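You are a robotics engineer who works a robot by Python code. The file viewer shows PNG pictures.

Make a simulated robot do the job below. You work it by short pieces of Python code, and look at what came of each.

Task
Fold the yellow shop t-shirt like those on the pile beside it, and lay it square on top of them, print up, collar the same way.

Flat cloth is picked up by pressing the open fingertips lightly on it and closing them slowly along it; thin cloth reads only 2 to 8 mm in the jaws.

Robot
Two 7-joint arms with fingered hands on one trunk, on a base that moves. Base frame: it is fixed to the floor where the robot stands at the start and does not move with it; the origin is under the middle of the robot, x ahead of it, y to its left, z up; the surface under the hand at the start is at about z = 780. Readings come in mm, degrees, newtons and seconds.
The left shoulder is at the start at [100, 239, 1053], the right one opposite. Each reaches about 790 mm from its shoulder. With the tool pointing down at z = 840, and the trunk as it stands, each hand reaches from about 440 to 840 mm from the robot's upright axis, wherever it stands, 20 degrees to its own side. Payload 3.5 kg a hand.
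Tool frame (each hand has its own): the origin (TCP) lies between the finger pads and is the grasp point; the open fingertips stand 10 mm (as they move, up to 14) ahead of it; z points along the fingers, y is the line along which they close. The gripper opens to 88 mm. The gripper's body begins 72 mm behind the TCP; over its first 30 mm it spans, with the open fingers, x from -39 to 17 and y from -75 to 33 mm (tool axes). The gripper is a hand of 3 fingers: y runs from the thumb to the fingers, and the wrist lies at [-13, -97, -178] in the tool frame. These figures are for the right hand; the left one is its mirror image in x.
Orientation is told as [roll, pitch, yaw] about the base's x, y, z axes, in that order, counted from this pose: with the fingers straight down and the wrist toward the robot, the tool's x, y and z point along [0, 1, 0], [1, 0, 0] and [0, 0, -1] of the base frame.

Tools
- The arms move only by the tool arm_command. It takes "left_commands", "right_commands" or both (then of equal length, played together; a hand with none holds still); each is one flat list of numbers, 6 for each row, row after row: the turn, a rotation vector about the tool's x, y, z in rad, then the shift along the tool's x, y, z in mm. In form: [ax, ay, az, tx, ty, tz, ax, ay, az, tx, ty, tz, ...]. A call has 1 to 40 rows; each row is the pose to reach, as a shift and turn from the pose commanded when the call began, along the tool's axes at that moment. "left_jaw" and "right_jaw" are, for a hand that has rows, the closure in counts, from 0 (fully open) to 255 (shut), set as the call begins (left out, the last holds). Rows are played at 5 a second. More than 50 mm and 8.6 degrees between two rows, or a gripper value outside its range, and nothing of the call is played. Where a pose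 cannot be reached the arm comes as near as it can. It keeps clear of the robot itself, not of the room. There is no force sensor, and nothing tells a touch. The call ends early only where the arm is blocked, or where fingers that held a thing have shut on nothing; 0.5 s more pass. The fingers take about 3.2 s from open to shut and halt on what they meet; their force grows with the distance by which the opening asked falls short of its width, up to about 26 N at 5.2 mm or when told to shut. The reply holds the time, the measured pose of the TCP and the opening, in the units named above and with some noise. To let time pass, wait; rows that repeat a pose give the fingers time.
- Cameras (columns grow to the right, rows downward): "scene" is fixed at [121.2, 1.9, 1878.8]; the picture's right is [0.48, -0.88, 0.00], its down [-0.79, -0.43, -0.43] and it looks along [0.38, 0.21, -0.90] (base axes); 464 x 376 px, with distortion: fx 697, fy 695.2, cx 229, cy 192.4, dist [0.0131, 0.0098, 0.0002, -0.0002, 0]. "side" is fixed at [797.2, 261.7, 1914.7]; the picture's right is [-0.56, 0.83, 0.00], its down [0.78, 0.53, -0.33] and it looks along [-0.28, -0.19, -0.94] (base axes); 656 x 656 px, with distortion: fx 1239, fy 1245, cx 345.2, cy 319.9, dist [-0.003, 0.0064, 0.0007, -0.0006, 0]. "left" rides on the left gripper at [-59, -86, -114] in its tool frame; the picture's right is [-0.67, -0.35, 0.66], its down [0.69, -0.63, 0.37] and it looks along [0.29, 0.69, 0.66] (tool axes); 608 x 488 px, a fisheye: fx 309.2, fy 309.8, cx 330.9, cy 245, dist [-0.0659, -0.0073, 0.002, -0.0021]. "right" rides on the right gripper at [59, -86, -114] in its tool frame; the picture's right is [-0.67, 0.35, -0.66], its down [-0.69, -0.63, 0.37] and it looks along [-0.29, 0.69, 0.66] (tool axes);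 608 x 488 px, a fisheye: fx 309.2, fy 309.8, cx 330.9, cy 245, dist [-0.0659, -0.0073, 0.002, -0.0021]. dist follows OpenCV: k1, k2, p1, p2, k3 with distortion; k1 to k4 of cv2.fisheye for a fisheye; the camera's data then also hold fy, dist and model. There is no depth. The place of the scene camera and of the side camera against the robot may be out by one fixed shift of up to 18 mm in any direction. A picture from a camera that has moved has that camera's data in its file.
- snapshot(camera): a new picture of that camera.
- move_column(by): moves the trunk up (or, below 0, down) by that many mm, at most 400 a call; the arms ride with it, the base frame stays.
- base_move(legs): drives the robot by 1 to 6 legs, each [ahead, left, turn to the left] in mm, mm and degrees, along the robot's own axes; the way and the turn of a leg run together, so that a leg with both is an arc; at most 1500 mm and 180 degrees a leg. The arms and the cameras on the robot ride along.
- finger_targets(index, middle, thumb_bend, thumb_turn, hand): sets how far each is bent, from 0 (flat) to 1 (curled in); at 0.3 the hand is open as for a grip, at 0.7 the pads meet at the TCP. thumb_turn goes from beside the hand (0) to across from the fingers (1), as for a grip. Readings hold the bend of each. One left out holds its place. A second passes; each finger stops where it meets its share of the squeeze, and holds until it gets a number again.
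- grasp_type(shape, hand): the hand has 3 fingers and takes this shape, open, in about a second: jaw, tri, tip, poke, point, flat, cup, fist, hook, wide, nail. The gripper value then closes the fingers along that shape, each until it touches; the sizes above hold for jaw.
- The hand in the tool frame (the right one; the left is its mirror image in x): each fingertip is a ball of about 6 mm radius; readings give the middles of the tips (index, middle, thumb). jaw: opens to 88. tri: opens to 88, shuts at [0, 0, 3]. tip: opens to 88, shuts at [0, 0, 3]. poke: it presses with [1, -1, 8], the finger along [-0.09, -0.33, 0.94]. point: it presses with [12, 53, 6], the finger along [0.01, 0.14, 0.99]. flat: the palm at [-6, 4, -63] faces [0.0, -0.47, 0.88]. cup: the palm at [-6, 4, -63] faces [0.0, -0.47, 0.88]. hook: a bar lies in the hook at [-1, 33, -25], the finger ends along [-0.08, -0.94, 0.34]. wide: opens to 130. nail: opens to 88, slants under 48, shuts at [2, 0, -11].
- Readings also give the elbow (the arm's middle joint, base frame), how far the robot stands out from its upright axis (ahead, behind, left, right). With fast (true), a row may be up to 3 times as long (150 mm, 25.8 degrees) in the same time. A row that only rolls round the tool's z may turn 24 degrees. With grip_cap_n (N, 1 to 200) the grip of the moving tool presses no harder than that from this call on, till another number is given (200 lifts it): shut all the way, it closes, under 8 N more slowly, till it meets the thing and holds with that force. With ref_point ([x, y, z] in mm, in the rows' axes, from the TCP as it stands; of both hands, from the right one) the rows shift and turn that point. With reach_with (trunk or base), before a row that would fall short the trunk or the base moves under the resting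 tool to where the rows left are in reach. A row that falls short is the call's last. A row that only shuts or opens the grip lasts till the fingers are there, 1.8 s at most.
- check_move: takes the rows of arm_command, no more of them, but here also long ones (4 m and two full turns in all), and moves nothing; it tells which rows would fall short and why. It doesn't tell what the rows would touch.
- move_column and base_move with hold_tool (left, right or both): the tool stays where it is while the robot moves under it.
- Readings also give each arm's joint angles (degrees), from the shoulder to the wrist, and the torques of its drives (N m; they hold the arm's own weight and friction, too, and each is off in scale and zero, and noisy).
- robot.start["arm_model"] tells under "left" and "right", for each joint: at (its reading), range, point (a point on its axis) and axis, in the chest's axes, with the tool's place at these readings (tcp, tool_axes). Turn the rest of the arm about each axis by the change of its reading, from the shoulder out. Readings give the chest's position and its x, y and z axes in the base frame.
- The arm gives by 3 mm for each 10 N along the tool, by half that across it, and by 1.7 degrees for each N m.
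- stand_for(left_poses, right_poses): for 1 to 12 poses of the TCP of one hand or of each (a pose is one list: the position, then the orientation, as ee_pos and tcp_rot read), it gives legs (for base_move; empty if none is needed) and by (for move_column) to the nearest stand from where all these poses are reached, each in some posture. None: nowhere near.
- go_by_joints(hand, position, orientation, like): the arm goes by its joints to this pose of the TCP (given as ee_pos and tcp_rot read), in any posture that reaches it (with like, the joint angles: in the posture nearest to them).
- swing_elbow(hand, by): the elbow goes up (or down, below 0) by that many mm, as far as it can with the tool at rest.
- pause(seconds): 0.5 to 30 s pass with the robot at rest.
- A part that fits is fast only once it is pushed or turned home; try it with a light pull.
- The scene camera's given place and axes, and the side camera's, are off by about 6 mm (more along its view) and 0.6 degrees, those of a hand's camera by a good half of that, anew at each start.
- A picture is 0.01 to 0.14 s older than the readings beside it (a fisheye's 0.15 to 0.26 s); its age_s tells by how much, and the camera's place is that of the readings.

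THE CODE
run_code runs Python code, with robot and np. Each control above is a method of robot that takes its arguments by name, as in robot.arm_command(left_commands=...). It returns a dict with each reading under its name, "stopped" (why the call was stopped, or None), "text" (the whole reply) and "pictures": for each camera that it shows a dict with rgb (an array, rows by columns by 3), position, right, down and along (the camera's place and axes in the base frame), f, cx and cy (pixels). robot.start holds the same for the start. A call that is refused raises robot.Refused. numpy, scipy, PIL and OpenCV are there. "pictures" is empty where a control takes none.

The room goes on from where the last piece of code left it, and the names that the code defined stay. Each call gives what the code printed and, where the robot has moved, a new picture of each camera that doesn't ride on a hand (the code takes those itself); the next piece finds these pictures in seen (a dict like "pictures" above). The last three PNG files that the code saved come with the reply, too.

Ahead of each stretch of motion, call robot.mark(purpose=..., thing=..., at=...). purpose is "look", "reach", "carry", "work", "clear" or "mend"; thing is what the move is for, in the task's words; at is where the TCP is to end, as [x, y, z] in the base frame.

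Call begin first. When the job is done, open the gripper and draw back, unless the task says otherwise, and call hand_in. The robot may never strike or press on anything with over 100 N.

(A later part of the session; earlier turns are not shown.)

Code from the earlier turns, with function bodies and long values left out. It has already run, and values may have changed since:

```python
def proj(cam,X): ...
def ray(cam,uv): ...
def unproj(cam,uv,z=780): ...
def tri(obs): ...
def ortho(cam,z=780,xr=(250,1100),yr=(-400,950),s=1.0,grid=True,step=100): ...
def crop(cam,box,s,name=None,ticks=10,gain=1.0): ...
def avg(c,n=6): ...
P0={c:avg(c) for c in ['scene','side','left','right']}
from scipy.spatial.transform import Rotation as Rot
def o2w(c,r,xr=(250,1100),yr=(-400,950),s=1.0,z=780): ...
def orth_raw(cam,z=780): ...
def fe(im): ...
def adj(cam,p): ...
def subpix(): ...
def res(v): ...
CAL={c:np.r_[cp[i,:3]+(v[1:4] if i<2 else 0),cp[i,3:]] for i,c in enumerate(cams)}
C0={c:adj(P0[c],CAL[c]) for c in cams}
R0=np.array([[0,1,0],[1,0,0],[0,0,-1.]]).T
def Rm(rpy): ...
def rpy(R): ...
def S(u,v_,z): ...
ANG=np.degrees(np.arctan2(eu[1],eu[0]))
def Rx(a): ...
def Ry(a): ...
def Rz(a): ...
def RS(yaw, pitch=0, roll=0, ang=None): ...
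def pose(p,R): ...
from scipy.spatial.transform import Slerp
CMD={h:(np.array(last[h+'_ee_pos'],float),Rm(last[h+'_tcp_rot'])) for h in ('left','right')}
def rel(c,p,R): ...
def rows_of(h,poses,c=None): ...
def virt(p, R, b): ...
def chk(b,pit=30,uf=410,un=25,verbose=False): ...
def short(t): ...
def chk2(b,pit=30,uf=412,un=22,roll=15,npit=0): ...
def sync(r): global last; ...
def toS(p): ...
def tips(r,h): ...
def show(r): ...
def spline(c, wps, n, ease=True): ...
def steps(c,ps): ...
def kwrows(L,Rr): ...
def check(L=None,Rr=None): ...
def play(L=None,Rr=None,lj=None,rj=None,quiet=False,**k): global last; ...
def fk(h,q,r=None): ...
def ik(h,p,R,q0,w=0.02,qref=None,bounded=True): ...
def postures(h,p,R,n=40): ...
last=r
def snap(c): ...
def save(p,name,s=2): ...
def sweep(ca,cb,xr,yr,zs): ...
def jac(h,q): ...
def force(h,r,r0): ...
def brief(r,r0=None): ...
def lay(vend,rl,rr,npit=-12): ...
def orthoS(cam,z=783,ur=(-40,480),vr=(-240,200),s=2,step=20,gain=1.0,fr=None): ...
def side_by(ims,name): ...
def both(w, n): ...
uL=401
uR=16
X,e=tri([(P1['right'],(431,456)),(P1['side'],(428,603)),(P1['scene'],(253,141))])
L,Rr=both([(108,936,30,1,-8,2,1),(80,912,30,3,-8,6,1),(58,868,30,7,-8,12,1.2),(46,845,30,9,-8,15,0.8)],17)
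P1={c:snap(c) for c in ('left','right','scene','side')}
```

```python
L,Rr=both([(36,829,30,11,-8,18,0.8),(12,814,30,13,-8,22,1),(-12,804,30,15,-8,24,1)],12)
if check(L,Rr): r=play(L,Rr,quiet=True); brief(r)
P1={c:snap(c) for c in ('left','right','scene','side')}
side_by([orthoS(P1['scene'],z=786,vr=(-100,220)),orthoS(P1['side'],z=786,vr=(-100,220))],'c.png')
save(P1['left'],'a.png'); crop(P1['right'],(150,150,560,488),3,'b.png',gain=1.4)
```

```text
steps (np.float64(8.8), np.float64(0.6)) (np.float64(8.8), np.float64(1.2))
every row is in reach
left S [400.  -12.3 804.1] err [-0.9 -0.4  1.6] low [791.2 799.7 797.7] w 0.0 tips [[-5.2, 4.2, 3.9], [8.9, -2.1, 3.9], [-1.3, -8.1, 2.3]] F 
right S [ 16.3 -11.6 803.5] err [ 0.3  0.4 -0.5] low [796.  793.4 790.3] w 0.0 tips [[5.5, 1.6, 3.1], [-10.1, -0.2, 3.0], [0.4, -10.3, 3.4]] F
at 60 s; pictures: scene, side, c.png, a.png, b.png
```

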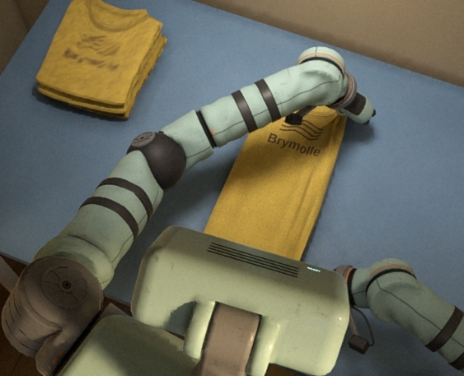

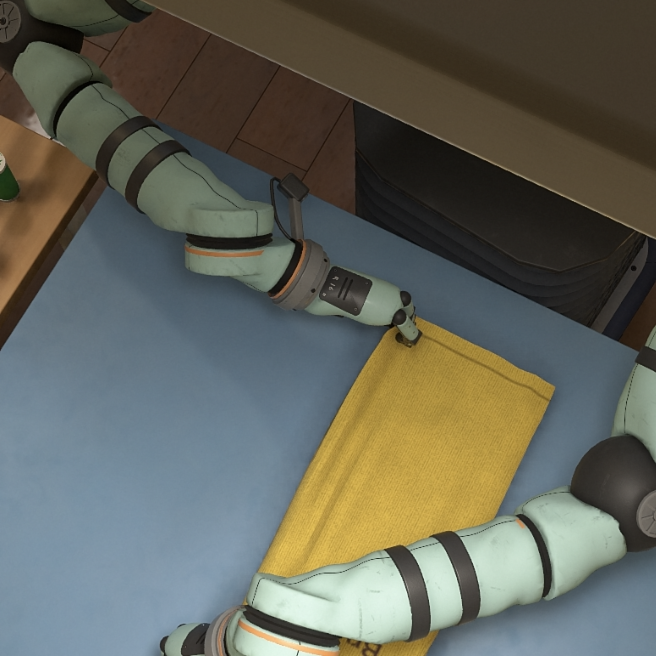

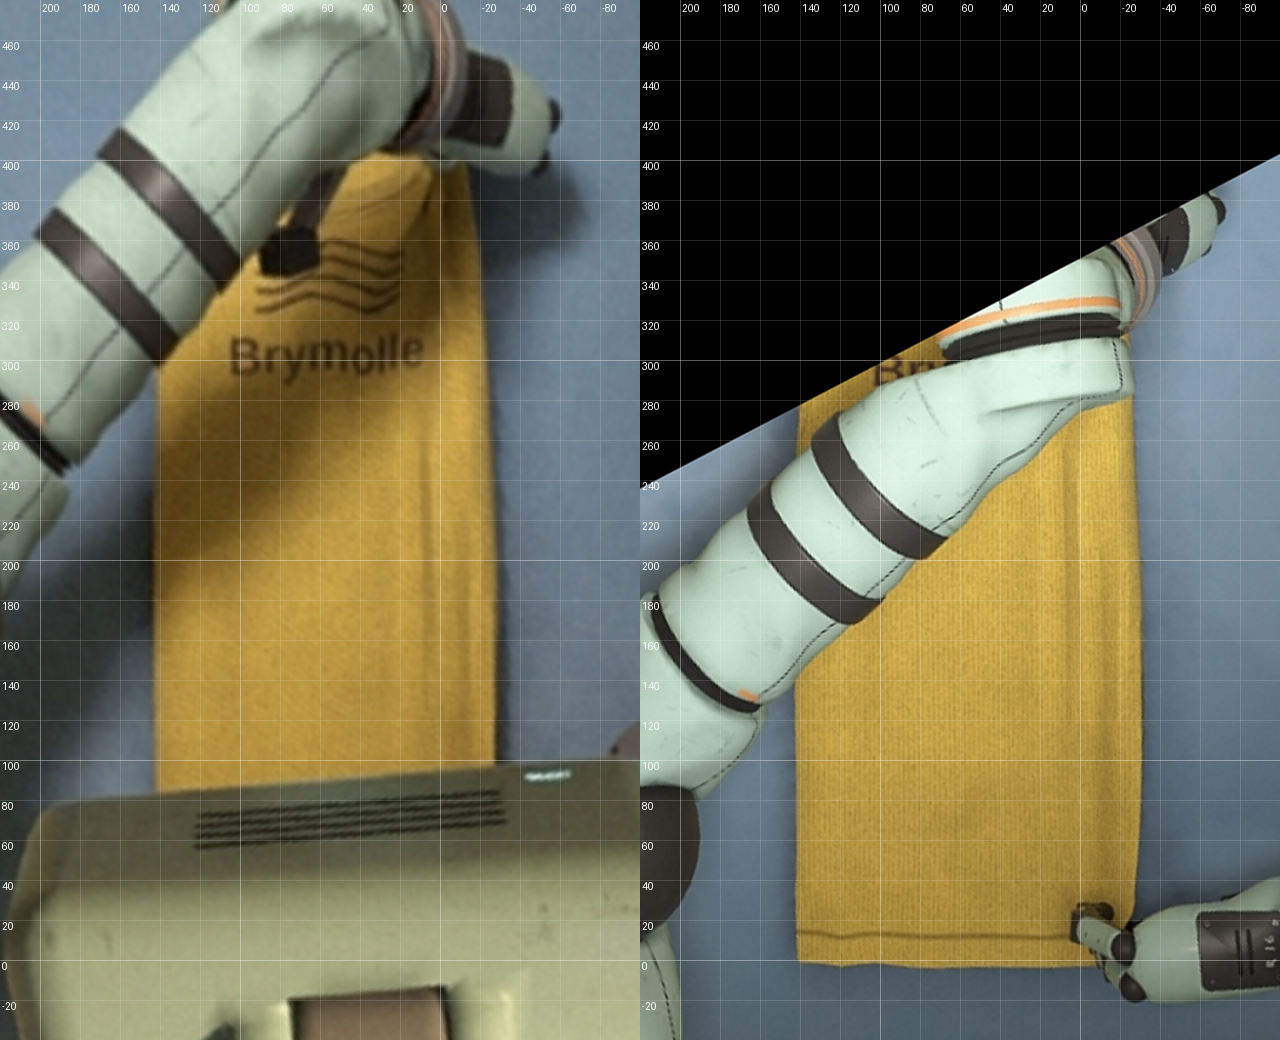

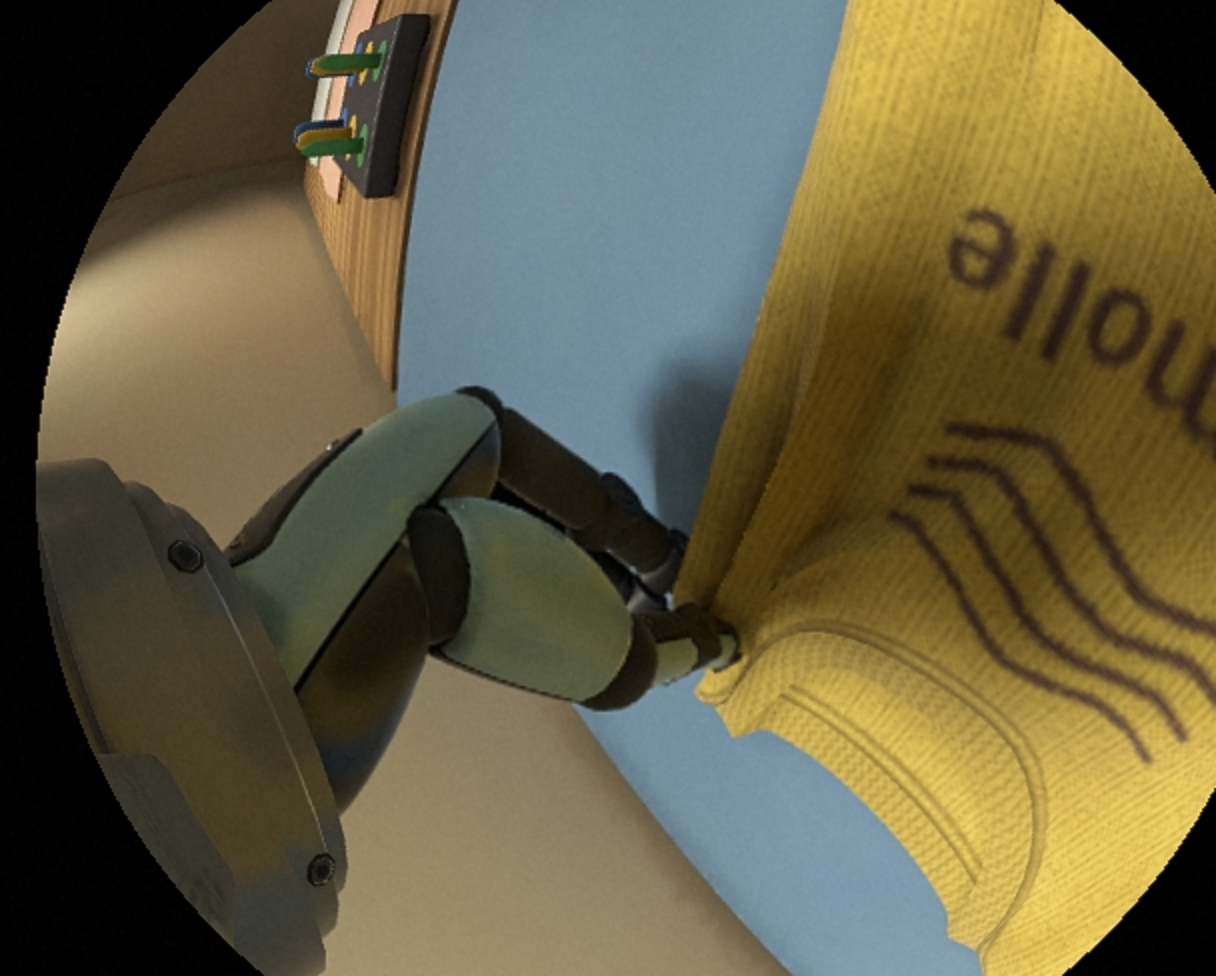

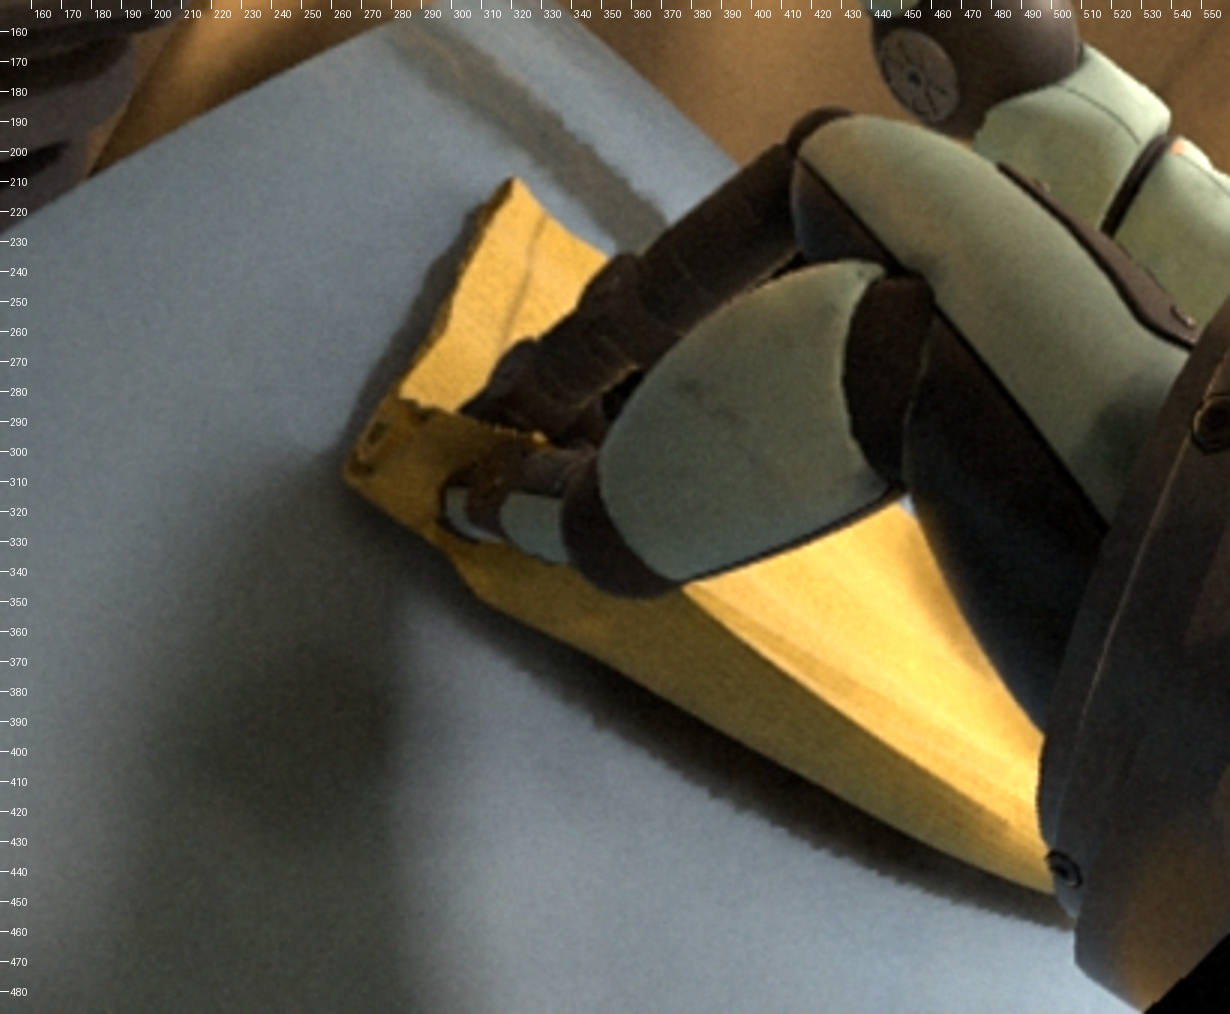

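```python
p=avg('right',8)
crop(p,(245,255,345,365),9,'a.png',gain=3.0)
for uv in [(264,307),(275,292),(282,283)]: print([toS(unproj(p,uv,z)).round() for z in (781,786,795)])
print(toS(p['position']))
```

```text
[array([ -4., -15., 781.]), array([ -5., -21., 786.]), array([ -7., -33., 795.])]
[array([ -2.,   2., 781.]), array([ -3.,  -5., 786.]), array([ -5., -18., 795.])]
[array([ -0.,  14., 781.]), array([ -2.,   6., 786.]), array([ -4.,  -8., 795.])]
[ -26.63315565 -138.79737204  878.6       ]
at 64 s; pictures: a.png
```

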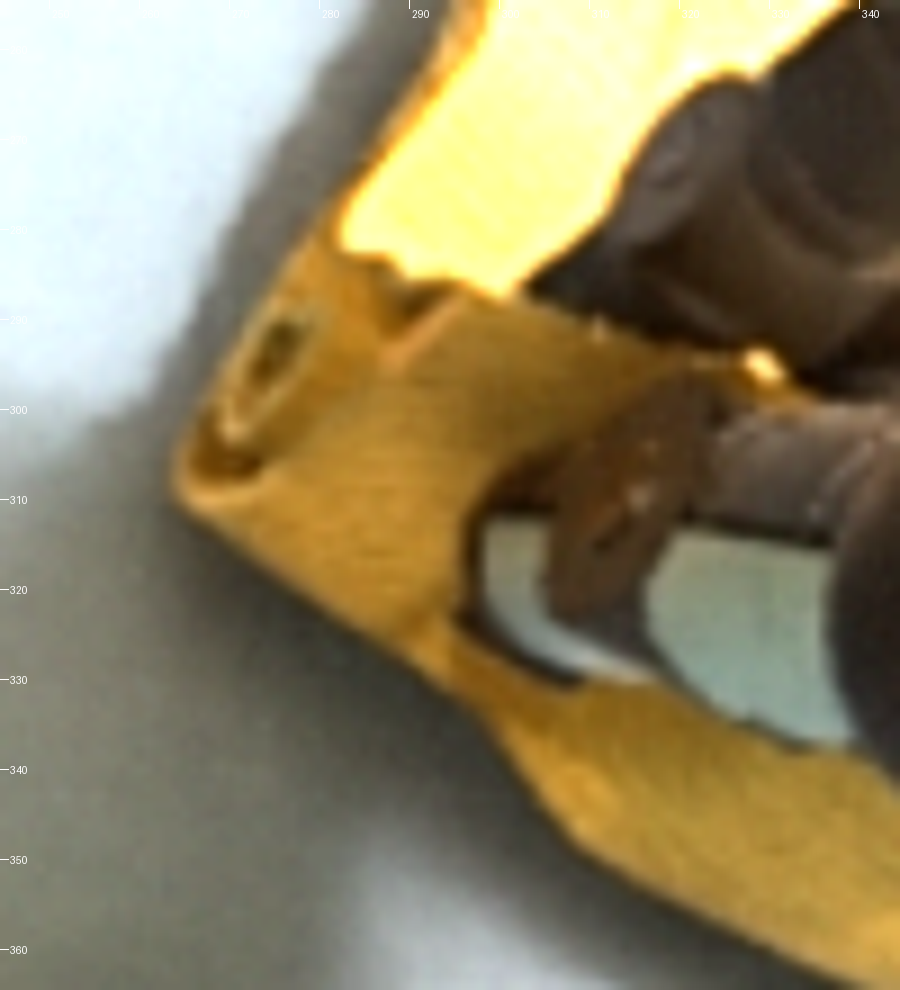

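```python
robot.mark(purpose='clear',thing='yellow t-shirt, let go of the right fold',at=[float(x) for x in S(uL,-39,801)])
n=10; ks=np.arange(1,n+1)/n
L=[(S(uL,-12-27*k,802.5-1.0*k),RS(-90,30,15-14*k)) for k in ks]
Rr=[(S(uR,-12-27*k,804-4*k),RS(90,-8,24-21*k)) for k in ks]
if check(L,Rr): r=play(L,Rr,lj=105,rj=105,quiet=True); brief(r)
P1={c:snap(c) for c in ('left','right','scene','side')}
side_by([orthoS(P1['scene'],z=786,vr=(-100,220)),orthoS(P1['side'],z=786,vr=(-100,220))],'c.png')
save(P1['left'],'a.png'); crop(P1['right'],(150,150,560,488),3,'b.png',gain=1.4)
```

```text
steps (np.float64(2.7), np.float64(1.4)) (np.float64(2.7), np.float64(2.1))
every row is in reach
left S [400.8 -39.2 802.9] err [-0.1 -0.2  1.4] low [791.2 798.3 795.9] w 50.6 tips [[-5.0, 32.1, 3.0], [9.3, 31.8, 3.0], [-0.4, -33.3, 1.7]] F 
right S [ 16.1 -39.  799.8] err [ 0.1  0.  -0.2] low [791.5 790.4 790.4] w 51.8 tips [[5.5, 31.7, 4.7], [-9.1, 31.8, 3.8], [0.4, -33.4, 1.8]] F
at 66 s; pictures: scene, side, c.png, a.png, b.png
```

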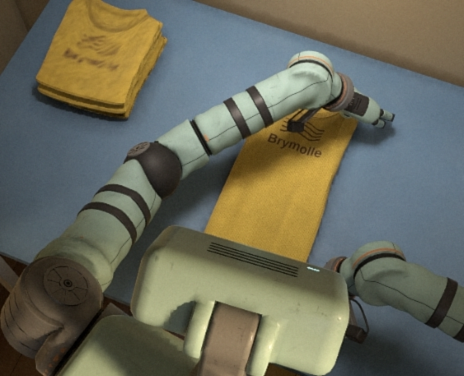

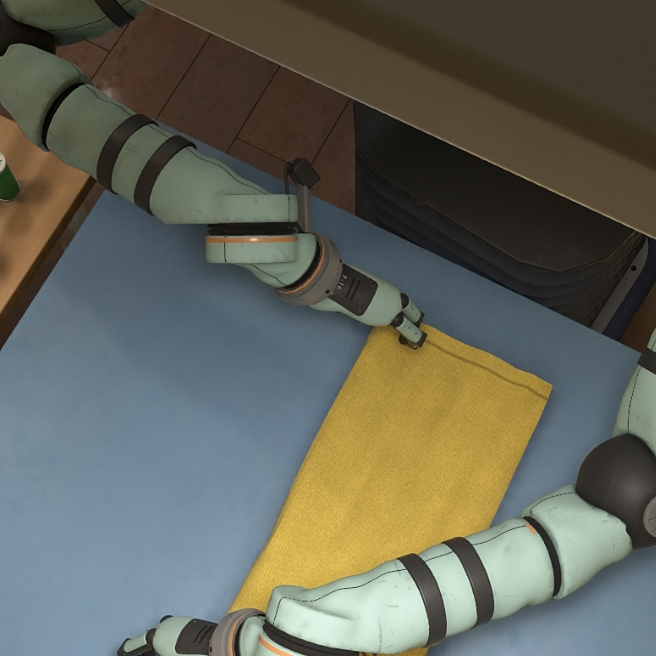

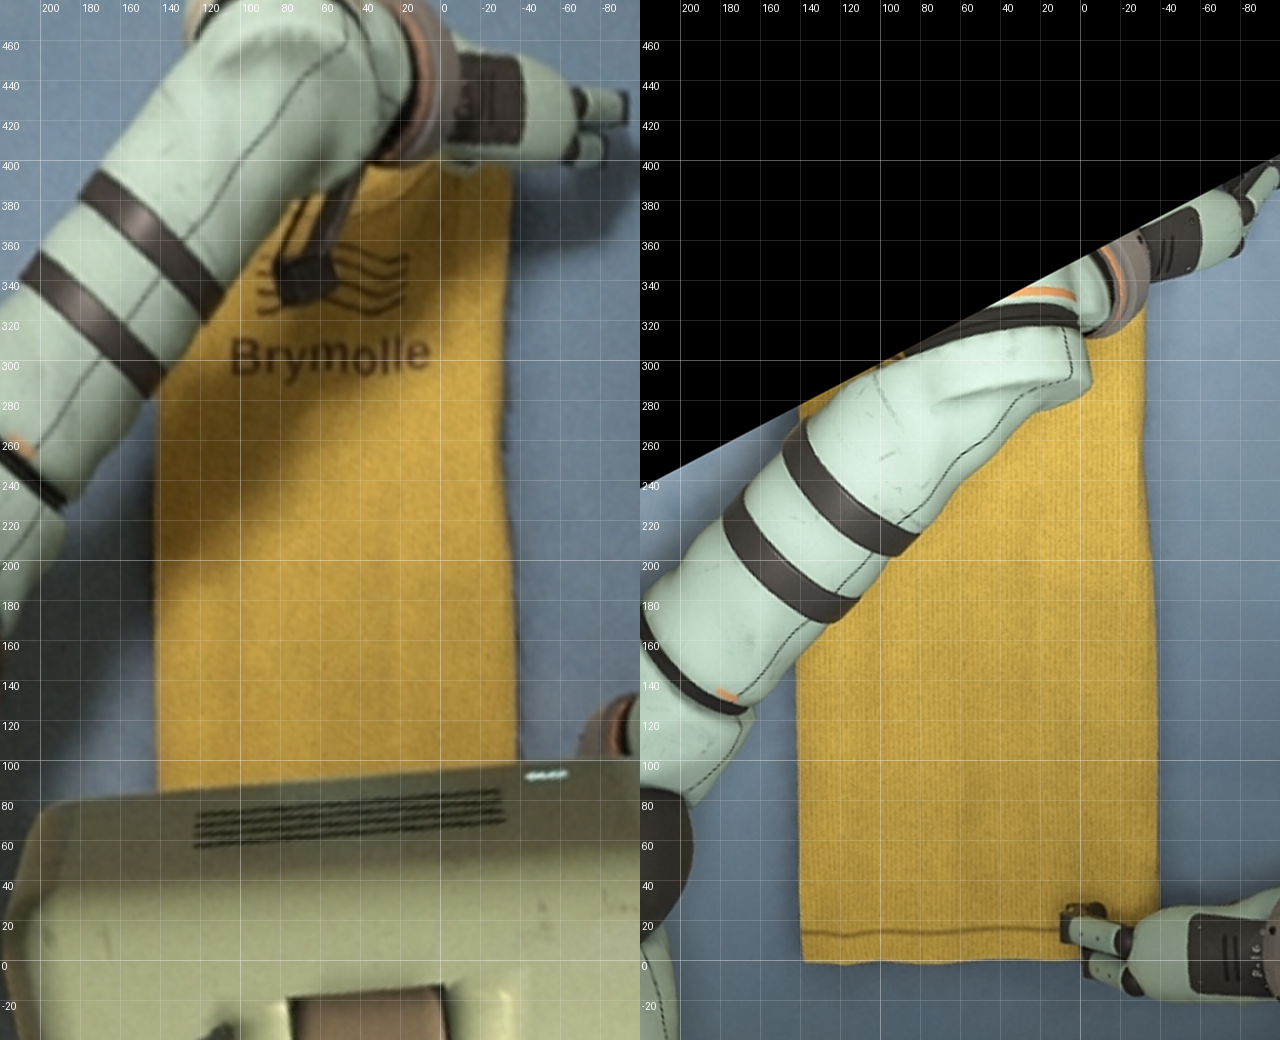

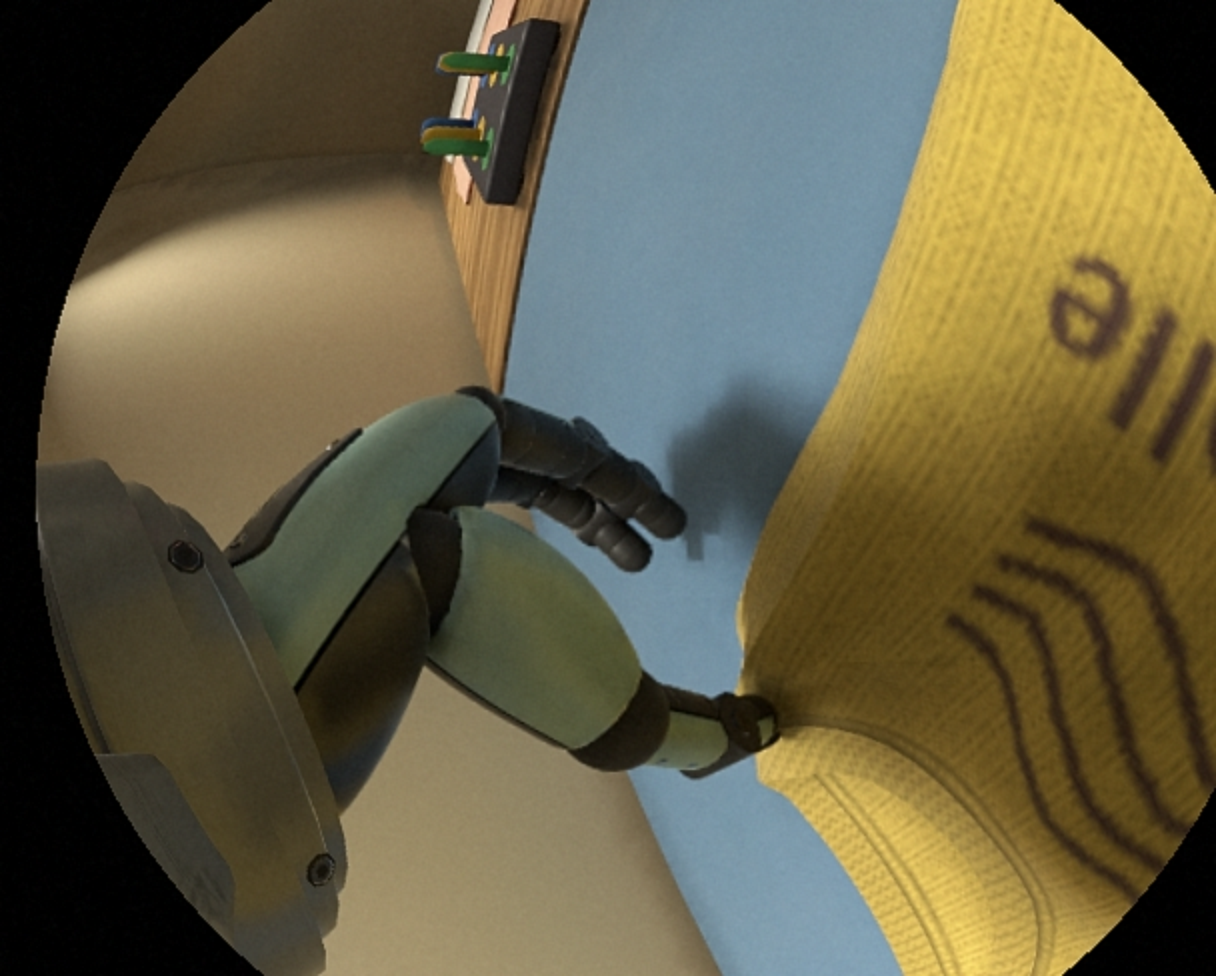

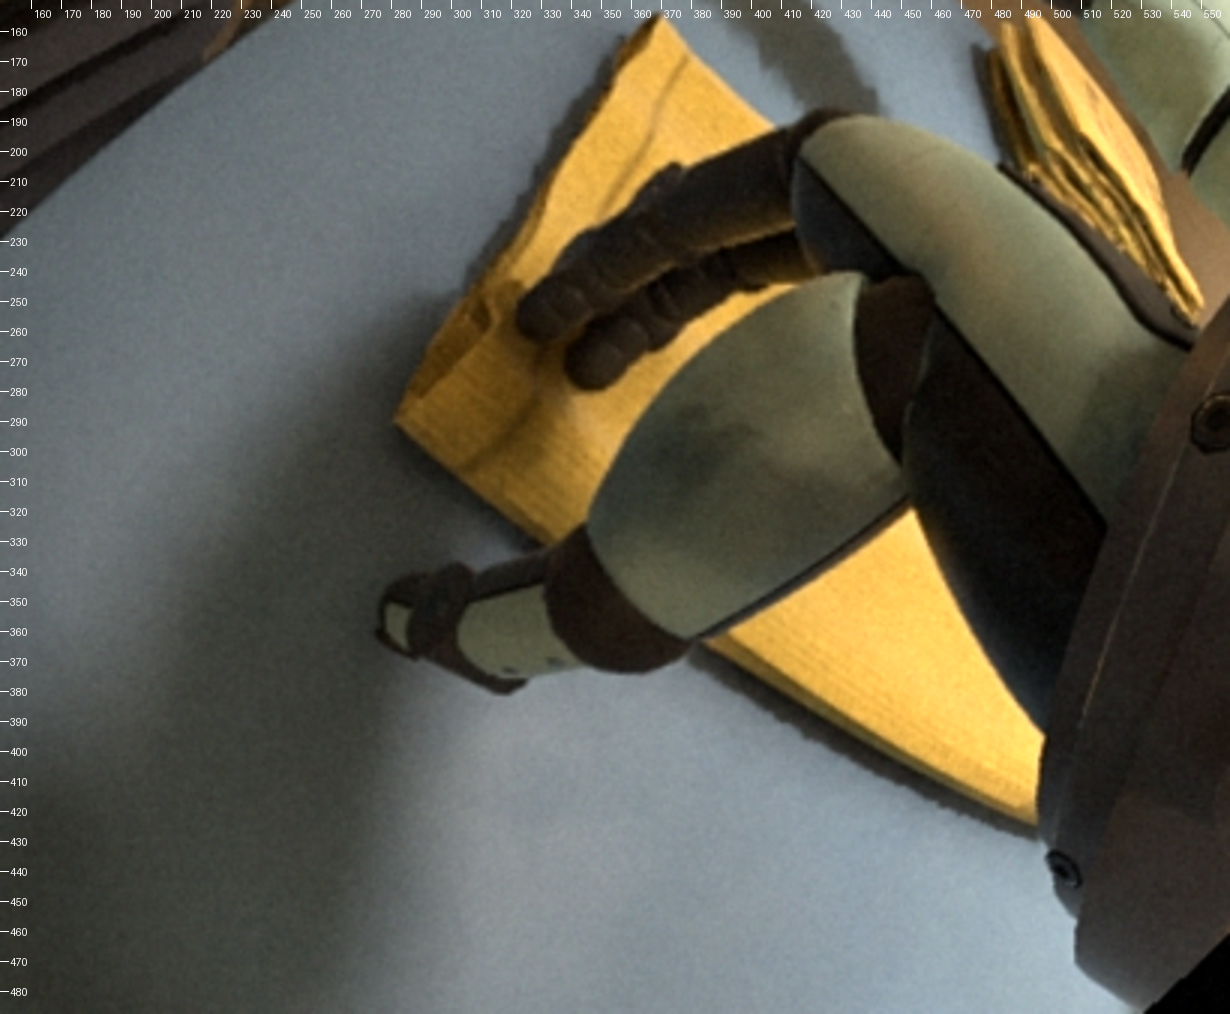

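```python
def handcam(h,p,R):
    c=dict(P0[h]); R_0=Rm(robot.start[h+'_tcp_rot']); p0=np.array(robot.start[h+'_ee_pos'])
    Q=R@R_0.T; c['position']=p+Q@(P0[h]['position']-p0)
    for k in ('right','down','along'): c[k]=Q@P0[h][k]
    return c
cA=handcam('right',S(16,140,947),RS(90,-8,0)); cB=handcam('right',S(22,90,849),RS(90,-10,0))
print('cabinet floor corner',toS(unproj(cA,(128,265),0)).round(),toS(unproj(cB,(139,253),0)).round())
print('cabinet/wall at floor',toS(unproj(cA,(203,196),0)).round(),toS(unproj(cB,(217,183),0)).round())
for z in (650,700,750,800): print('cab top',z,[toS(unproj(cB,p,z)).round() for p in ((171,47),(303,26))])
print('table corner',toS(unproj(cA,(335,119),780)).round(),toS(unproj(cB,(367,82),780)).round())
print('leg foot',toS(unproj(C0['scene'],(46,324),0)).round(),toS(unproj(C0['scene'],(51,316),0)).round())
print('wall at floor (left cam)',[toS(unproj(C0['left'],p,0)).round() for p in ((215,360),(245,363))])
print('table back edge',[toS(unproj(C0['scene'],p,780)).round() for p in ((200,2),(460,86))],'front',[toS(unproj(C0['scene'],p,780)).round() for p in ((2,252),(300,372))])
print('robot',toS(np.r_[last['robot x, y, heading'][:2],0]).round(),last['stands out'])
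crop(P0['left'],(20,60,330,488),3,'a.png',gain=1.5)
sc=adj(avg('scene',6),CAL['scene']); orthoS(sc,z=831,ur=(200,490),vr=(340,600),s=4).save('b.png')
```

```text
cabinet floor corner [-360.  382.    0.] [-357.  368.    0.]
cabinet/wall at floor [-344.  850.    0.] [-345.  836.    0.]
cab top 650 [array([-493.,  500.,  650.]), array([-487., 1205.,  650.])]
cab top 700 [array([-418.,  423.,  700.]), array([-413., 1017.,  700.])]
cab top 750 [array([-344.,  345.,  750.]), array([-340.,  830.,  750.])]
cab top 800 [array([-270.,  268.,  800.]), array([-266.,  642.,  800.])]
table corner [-70. 629. 780.] [-71. 625. 780.]
leg foot [-45. 582.   0.] [-20. 581.   0.]
wall at floor (left cam) [array([1450., 1904.,    0.]), array([1169., 1545.,    0.])]
table back edge [array([546., 345., 780.]), array([ 545., -191.,  780.])] front [array([-74., 443., 780.]), array([-74., -90., 780.])]
robot [-314.    2.    0.] [740.0, 250.0, 350.0, 450.0]
at 66 s; pictures: a.png, b.png
```

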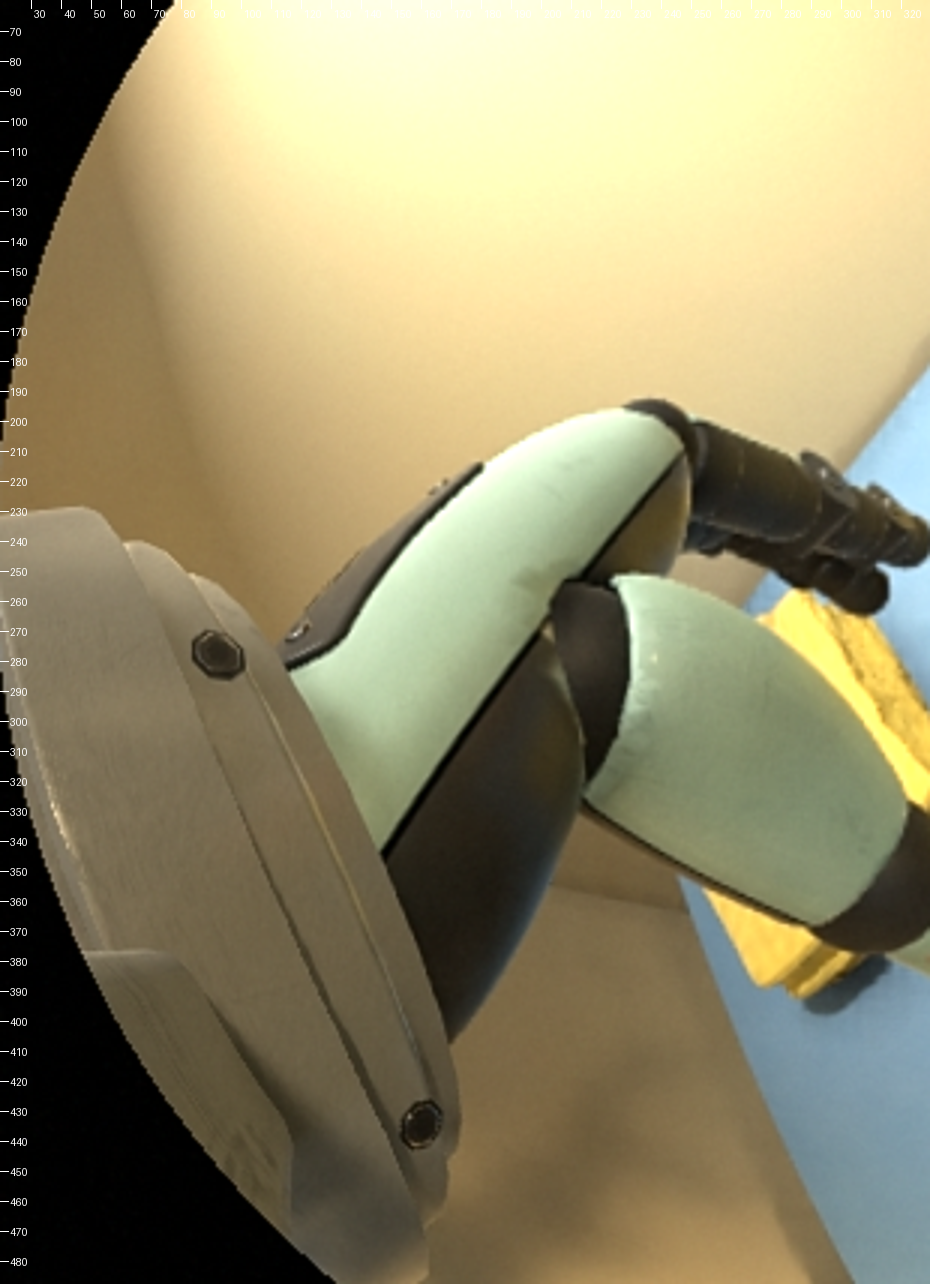

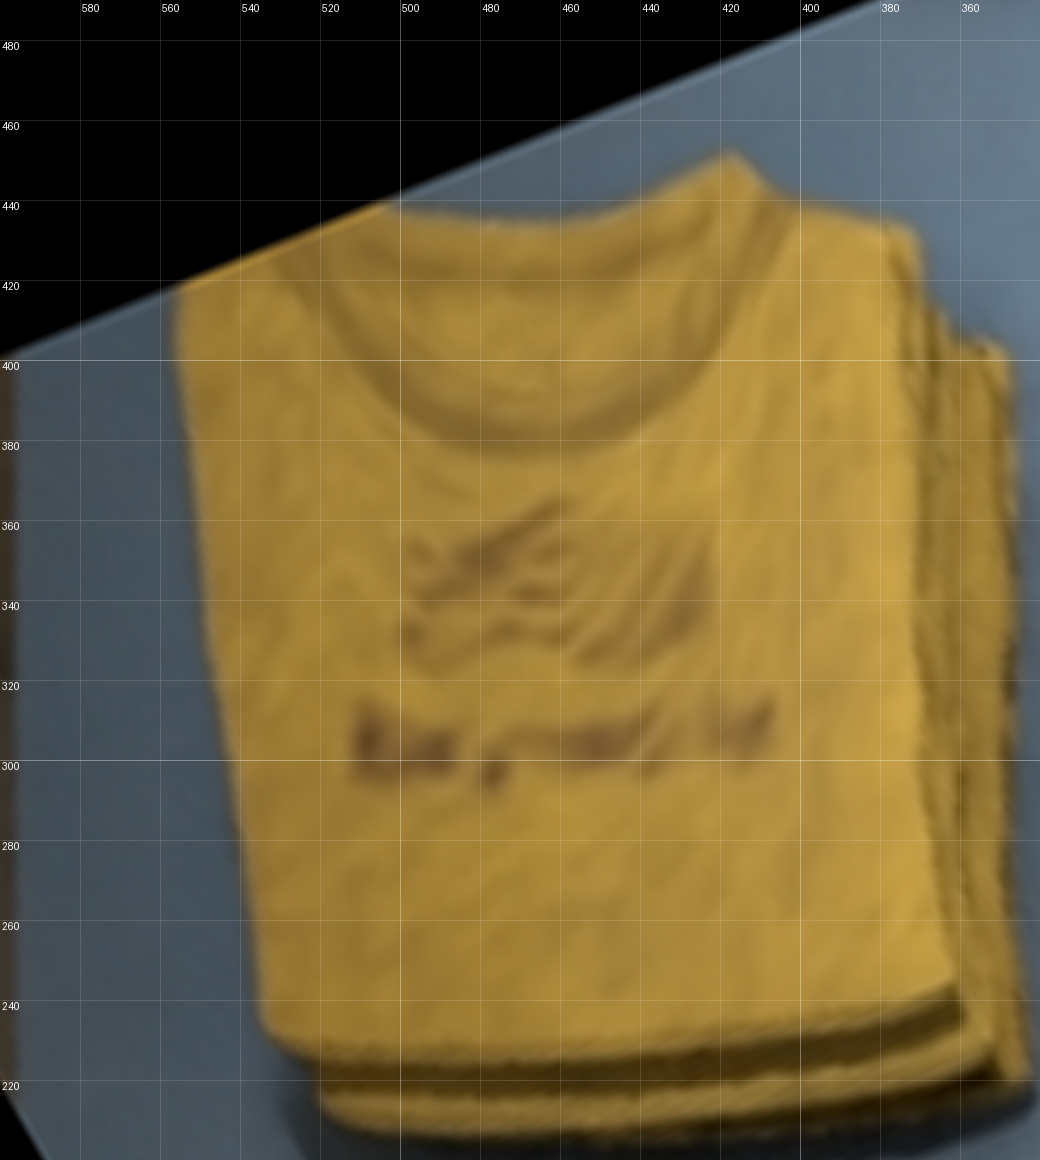

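```python
PA=ANG+4.0   # pile heading
pu=np.array([np.cos(np.radians(PA)),np.sin(np.radians(PA))]); pv=np.array([-pu[1],pu[0]])
po=S(229,450,0)[:2]  # middle of the pile's near edge
def Pl(u,v_,z): return np.r_[po+pu*u+pv*v_,z]
def RP(pitch,roll,ang=None):
    # closing along the shirt's length; roll about the closing axis (>0: wrist leans right), then pitch
    return Rz(PA if ang is None else ang)@Ry(-pitch)@Rx(roll)@R0
def virt2(p,R,b):
    x,y,hd=last['robot x, y, heading']; Q=Rz(hd-b[2]); return Q@(p-np.array([b[0],b[1],0]))+np.array([x,y,0]),Q@R
def stand(u,v_,hd): return (*S(u,v_,0)[:2],ANG+hd)
for b in [stand(-320,90,20),stand(-320,90,27)]:
  for pit in (40,60):
    for u_,z in ((200,1035),(180,1020)):
        l=virt2(Pl(u_,68,z),RP(pit,0),b); r_=virt2(Pl(u_,-68,z),RP(pit,30),b)
        t=robot.stand_for(left_poses=[pose(*l)],right_poses=[pose(*r_)])['text'].replace('\n',' ')
        print(np.round(b),pit,u_,z,t)
print(robot.check_move(left_commands=rows_of('left',[virt2(Pl(230,68,1035),RP(50,0),b)]))['text'])
```

```text
[ 81. 151.  27.] 40 200 1035 legs: [[150.0, 0.0, 0.0]] by: 0.0
[ 81. 151.  27.] 40 180 1020 legs: [[75.0, 0.0, 0.0]] by: 0.0
[ 81. 151.  27.] 60 200 1035 legs: [[150.0, 0.0, 0.0]] by: 0.0
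[ 81. 151.  27.] 60 180 1020 legs: [[75.0, 0.0, 0.0]] by: 0.0
[ 81. 151.  34.] 40 200 1035 legs: [[150.0, 0.0, 0.0]] by: 0.0
[ 81. 151.  34.] 40 180 1020 legs: [[150.0, 0.0, 0.0]] by: 0.0
[ 81. 151.  34.] 60 200 1035 legs: [[150.0, 0.0, 0.0]] by: 0.0
[ 81. 151.  34.] 60 180 1020 legs: [[150.0, 0.0, 0.0]] by: 0.0
left hand would fall short: row 1 (row 1: the arm is stretched; short by 52.0 mm and 13.0 degrees; the last pose is in reach with the trunk moved by -50.0 mm; with reach_with the robot looks for a place from which the rows are in reach)
left fingertips at the last pose, as now bent (base frame): [[1006.0, 92.0, 1059.0], [1012.0, 105.0, 1059.0], [969.0, 114.0, 1010.0]]
at 66 s; pictures: scene, side
```

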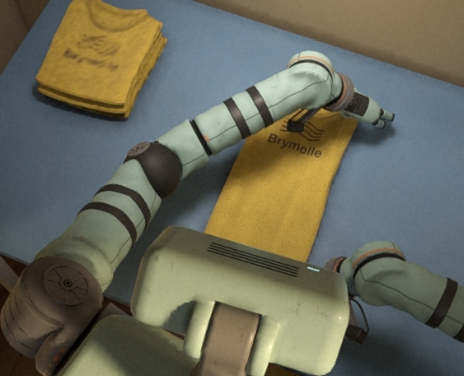

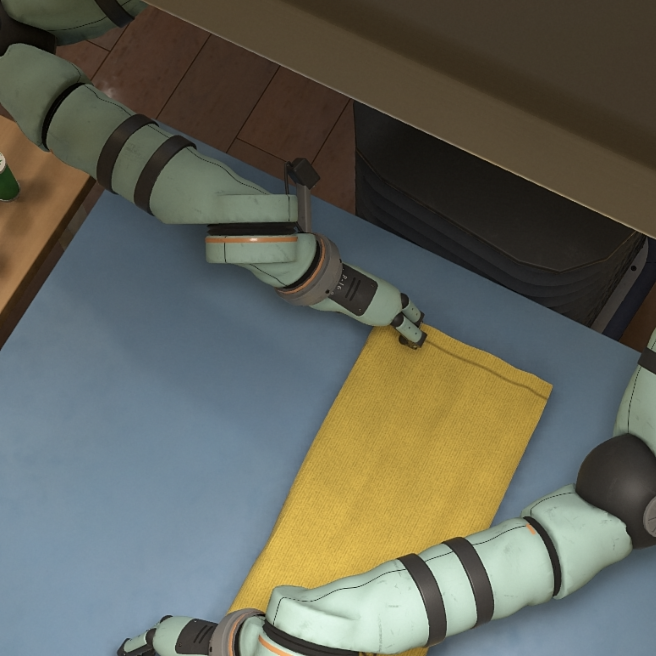

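```python
import re
cC=handcam('right',S(18,-72.5,961),RS(90,-8,0)); cD=handcam('right',S(17.8,35.1,845),RS(90,-9.9,-4.7)); cE=handcam('right',S(18.9,24.2,855.3),RS(90,-6,0))
bx,by,_=last['robot x, y, heading']
for a,b_ in [((229,179),(202.5,152.5)),((226,146),(201.5,106))]:
    X,e=tri([(cC,a),(cD,b_)]); print('plate corner',(X-[bx,by,0]).round(),np.round(e,1))
for uv in [(76,298),(48,292),(130,270)]: print('plate',[(unproj(cC,uv,z)-[bx,by,0]).round() for z in (600,650,700)])
# reach against trunk height
Rt=Ry(-61)@R0
def hint(x,z):
    t=robot.check_move(left_commands=rows_of('left',[(np.array([bx+x,by+239+13,z]),Rt)]))['text'].split('\n')[0]
    m=re.search(r'trunk moved by (-?[\d.]+)',t)
    return 0 if 'every row' in t or 'another posture' in t else (float(m.group(1)) if m else None)
for z in (850,1030):
    print(z,[(x,hint(x,z)) for x in range(820,1141,20)])
```

```text
plate corner [198. 121. 798.] [0.1 0.1]
plate corner [155. 153. 801.] [1. 1.]
plate [array([ 119., -112.,  600.]), array([ 138., -113.,  650.]), array([ 158., -115.,  700.])]
plate [array([  74., -154.,  600.]), array([  98., -151.,  650.]), array([ 122., -148.,  700.])]
plate [array([148.,   1., 600.]), array([165., -12., 650.]), array([181., -26., 700.])]
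850 [(820, 0), (840, 0), (860, 0), (880, -100.0), (900, -100.0), (920, -100.0), (940, -100.0), (960, None), (980, None), (1000, None), (1020, None), (1040, None), (1060, None), (1080, None), (1100, None), (1120, None), (1140, None)]
1030 [(820, 0), (840, 0), (860, 0), (880, 0), (900, 0), (920, -50.0), (940, -100.0), (960, None), (980, None), (1000, None), (1020, None), (1040, None), (1060, None), (1080, None), (1100, None), (1120, None), (1140, None)]
at 66 s; pictures: scene, side
```

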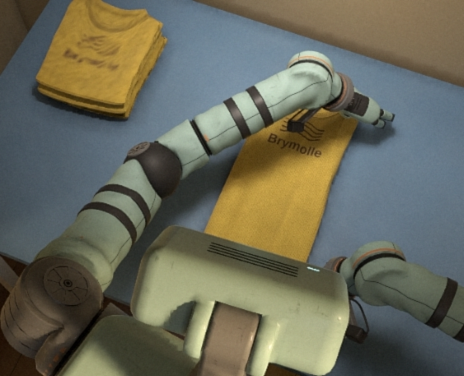

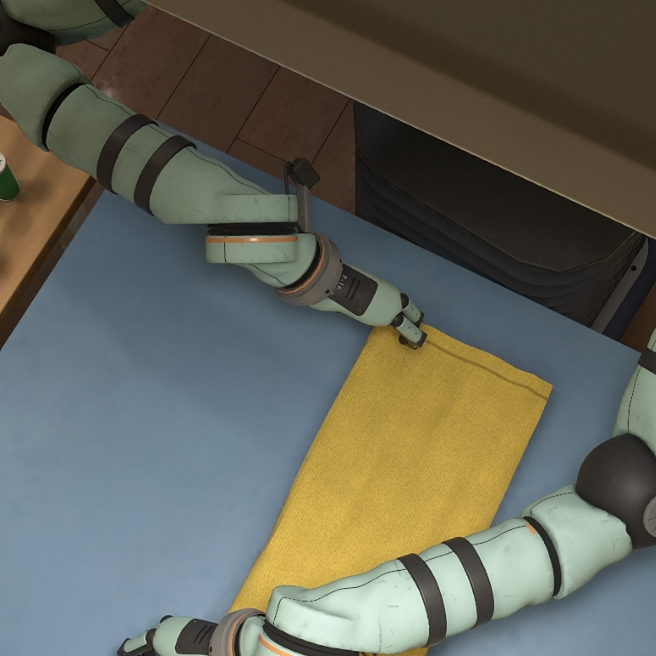

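```python
def seq(b,u0,z0,pit,rl,rr,pend=35):
    L=[(S(330,20,860),RS(-60,20,0)),(S(220,121,830),RP(0,rl,ANG)),(S(220,121,793),RP(0,rl,ANG)),(S(240,121,1050),RP(25,rl,ANG))]
    Rr=[(S(80,-30,860),RS(60,0,0)),(S(220,-15,830),RP(0,rr,ANG)),(S(220,-15,793),RP(0,rr,ANG)),(S(240,-15,1050),RP(25,rr,ANG))]
    for u_,z,p_ in ((60,z0+20,40),(u0,z0+15,pit),(u0,z0,pit),(110,930,45),(25,860,pend)):
        L.append(virt2(Pl(u_,68,z),RP(p_,rl),b)); Rr.append(virt2(Pl(u_,-68,z),RP(p_,rr),b))
    return short(robot.check_move(**kwrows(L,Rr))['text'])
for b in [(-323,125,15),(-323,125,20),(-323,125,25)]:
    for u0 in (200,220,240):
        print(b,u0,seq(stand(*b),u0,1030,55,-3,28))
```

```text
(-323, 125, 15) 200 every row is in reach
(-323, 125, 15) 220 every row is in reach
(-323, 125, 15) 240 every row is in reach
(-323, 125, 20) 200 every row is in reach
(-323, 125, 20) 220 every row is in reach
(-323, 125, 20) 240 every row is in reach
(-323, 125, 25) 200 every row is in reach
(-323, 125, 25) 220 every row is in reach
(-323, 125, 25) 240 left hand would fall short: row 6, 7 (row 6: the arm is stretched; short by 20.0 mm and 2.0 degrees; another posture of
at 66 s; pictures: scene, side
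```

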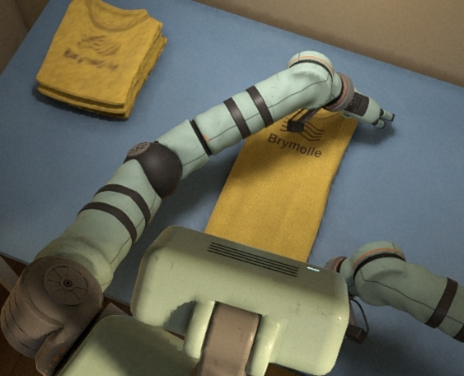

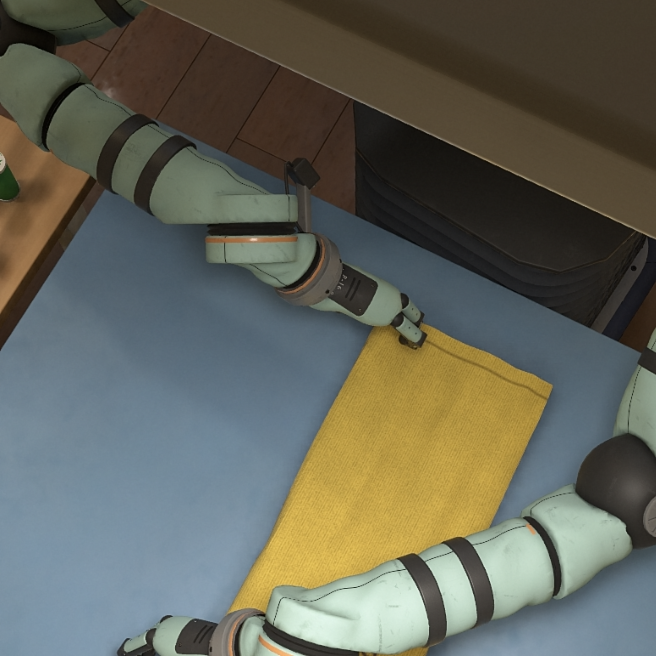

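```python
um=220; vL,vR=121,-13
RLm=RP(2,-10,ANG); RRm=RP(3,20,ANG)
robot.mark(purpose='reach',thing='yellow t-shirt, cross fold line at its middle',at=[float(x) for x in S(um,vR,793)])
def mix(A,B,k): return Slerp([0,1],Rot.from_matrix([A,B]))(k).as_matrix()
a,b=CMD['left'][1],CMD['right'][1]
L=spline(CMD['left'],[(S(399,-39,826),mix(a,RLm,0.05),0.8),(S(320,60,852),mix(a,RLm,0.5),1.5),(S(228,116,830),mix(a,RLm,0.95),1.4),(S(um,vL,805),RLm,0.8)],22)
Rr=spline(CMD['right'],[(S(18,-41,823),mix(b,RRm,0.05),0.8),(S(110,-38,848),mix(b,RRm,0.5),1.5),(S(210,-16,830),mix(b,RRm,0.95),1.4),(S(um,vR,807),RRm,0.8)],22)
if check(L,Rr): r0=play(L,Rr,lj=100,rj=100)
P1={c:snap(c) for c in ('left','right','scene','side')}
side_by([orthoS(P1['scene'],z=786,vr=(-100,220)),orthoS(P1['side'],z=786,vr=(-100,220))],'c.png')
save(P1['left'],'a.png'); save(P1['right'],'b.png')
```

```text
steps (np.float64(28.5), np.float64(8.0)) (np.float64(22.9), np.float64(7.5))
every row is in reach
t 71.8 stopped stopped in row 22 (left hand): the arm was blocked; the commanded pose is now the measured one base [97.3, 64.9, -0.2] chest [148.0, 64.7, 1060.6]
left pos [614.5, 246.1, 814.7] S [221.  122.  814.7] err [0.9 1.1 9.7] rot [-9.3, -2.5, 6.0] w 52.0 elbow [346.0, 480.0, 858.0]
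   q [39.1, 43.4, -21.5, 126.7, 64.0, -112.0, 94.5] tau [8.13, 4.83, 3.92, 2.48, -0.35, 0.15, 0.08]
   tips [[-5.1, 32.9, 3.6], [8.6, 33.5, 2.9], [-0.4, -33.3, 1.7]] z [813.4 811.9 811.6] bend [0.46, 0.46, 0.48, 1.0]
right pos [628.0, 113.0, 812.7] S [219.  -11.8 812.7] err [-1.2  1.1  5.7] rot [20.1, -3.0, 7.2] w 53.1 elbow [473.0, -254.0, 948.0]
   q [75.0, 34.7, -63.0, 108.4, 56.9, -84.6, 111.8] tau [12.96, 2.17, 5.09, 1.8, -0.34, 0.11, 0.0]
   tips [[4.2, 33.3, 3.4], [-9.5, 33.2, 2.2], [0.4, -33.4, 1.8]] z [812.7 809.1 809.4] bend [0.46, 0.46, 0.47, 1.0]
STOPPED t: 71.8
left_ee_pos: [614.5, 246.1, 814.7]
left_tcp_rot: [-9.3, -2.5, 6.0]
left_grip_width: 52.0
left_shape: jaw
left_bend: [0.46, 0.46, 0.48, 1.0]
left_fingertips: [[-5.1, 32.9, 3.6], [8.6, 33.5, 2.9], [-0.4, -33.3, 1.7]]
left_joint angles: [39.1, 43.4, -21.5, 126.7, 64.0, -112.0, 94.5]
left_joint torques: [8.13, 4.83, 3.92, 2.48, -0.35, 0.15, 0.08]
left_elbow: [346.0, 480.0, 858.0]
right_ee_pos: [628.0, 113.0, 812.7]
right_tcp_rot: [20.1, -3.0, 7.2]
right_grip_width: 53.1
right_shape: jaw
right_bend: [0.46, 0.46, 0.47, 1.0]
right_fingertips: [[4.2, 33.3, 3.4], [-9.5, 33.2, 2.2], [0.4, -33.4, 1.8]]
right_joint angles: [75.0, 34.7, -63.0, 108.4, 56.9, -84.6, 111.8]
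right_joint torques: [12.96, 2.17, 5.09, 1.8, -0.34, 0.11, 0.0]
right_elbow: [473.0, -254.0, 948.0]
left joints allow a turn about the tool's z of: [310.0, -30.0]
right joints allow a turn about the tool's z of: [50.0, -50.0]
trunk travel left (down, up): [-144.0, 310.0]
robot x, y, heading: [97.3, 64.9, -0.2]
stands out: [590.0, 250.0, 490.0, 380.0]
chest position: [148.0, 64.7, 1060.6]
chest axes: [[0.9671, -0.0001, -0.2542], [0.0, 1.0, -0.0004], [0.2542, 0.0004, 0.9671]]
stopped in row 22 (left hand): the arm was blocked; the commanded pose is now the measured one
at 72 s; pictures: scene, side, c.png, a.png, b.png
```

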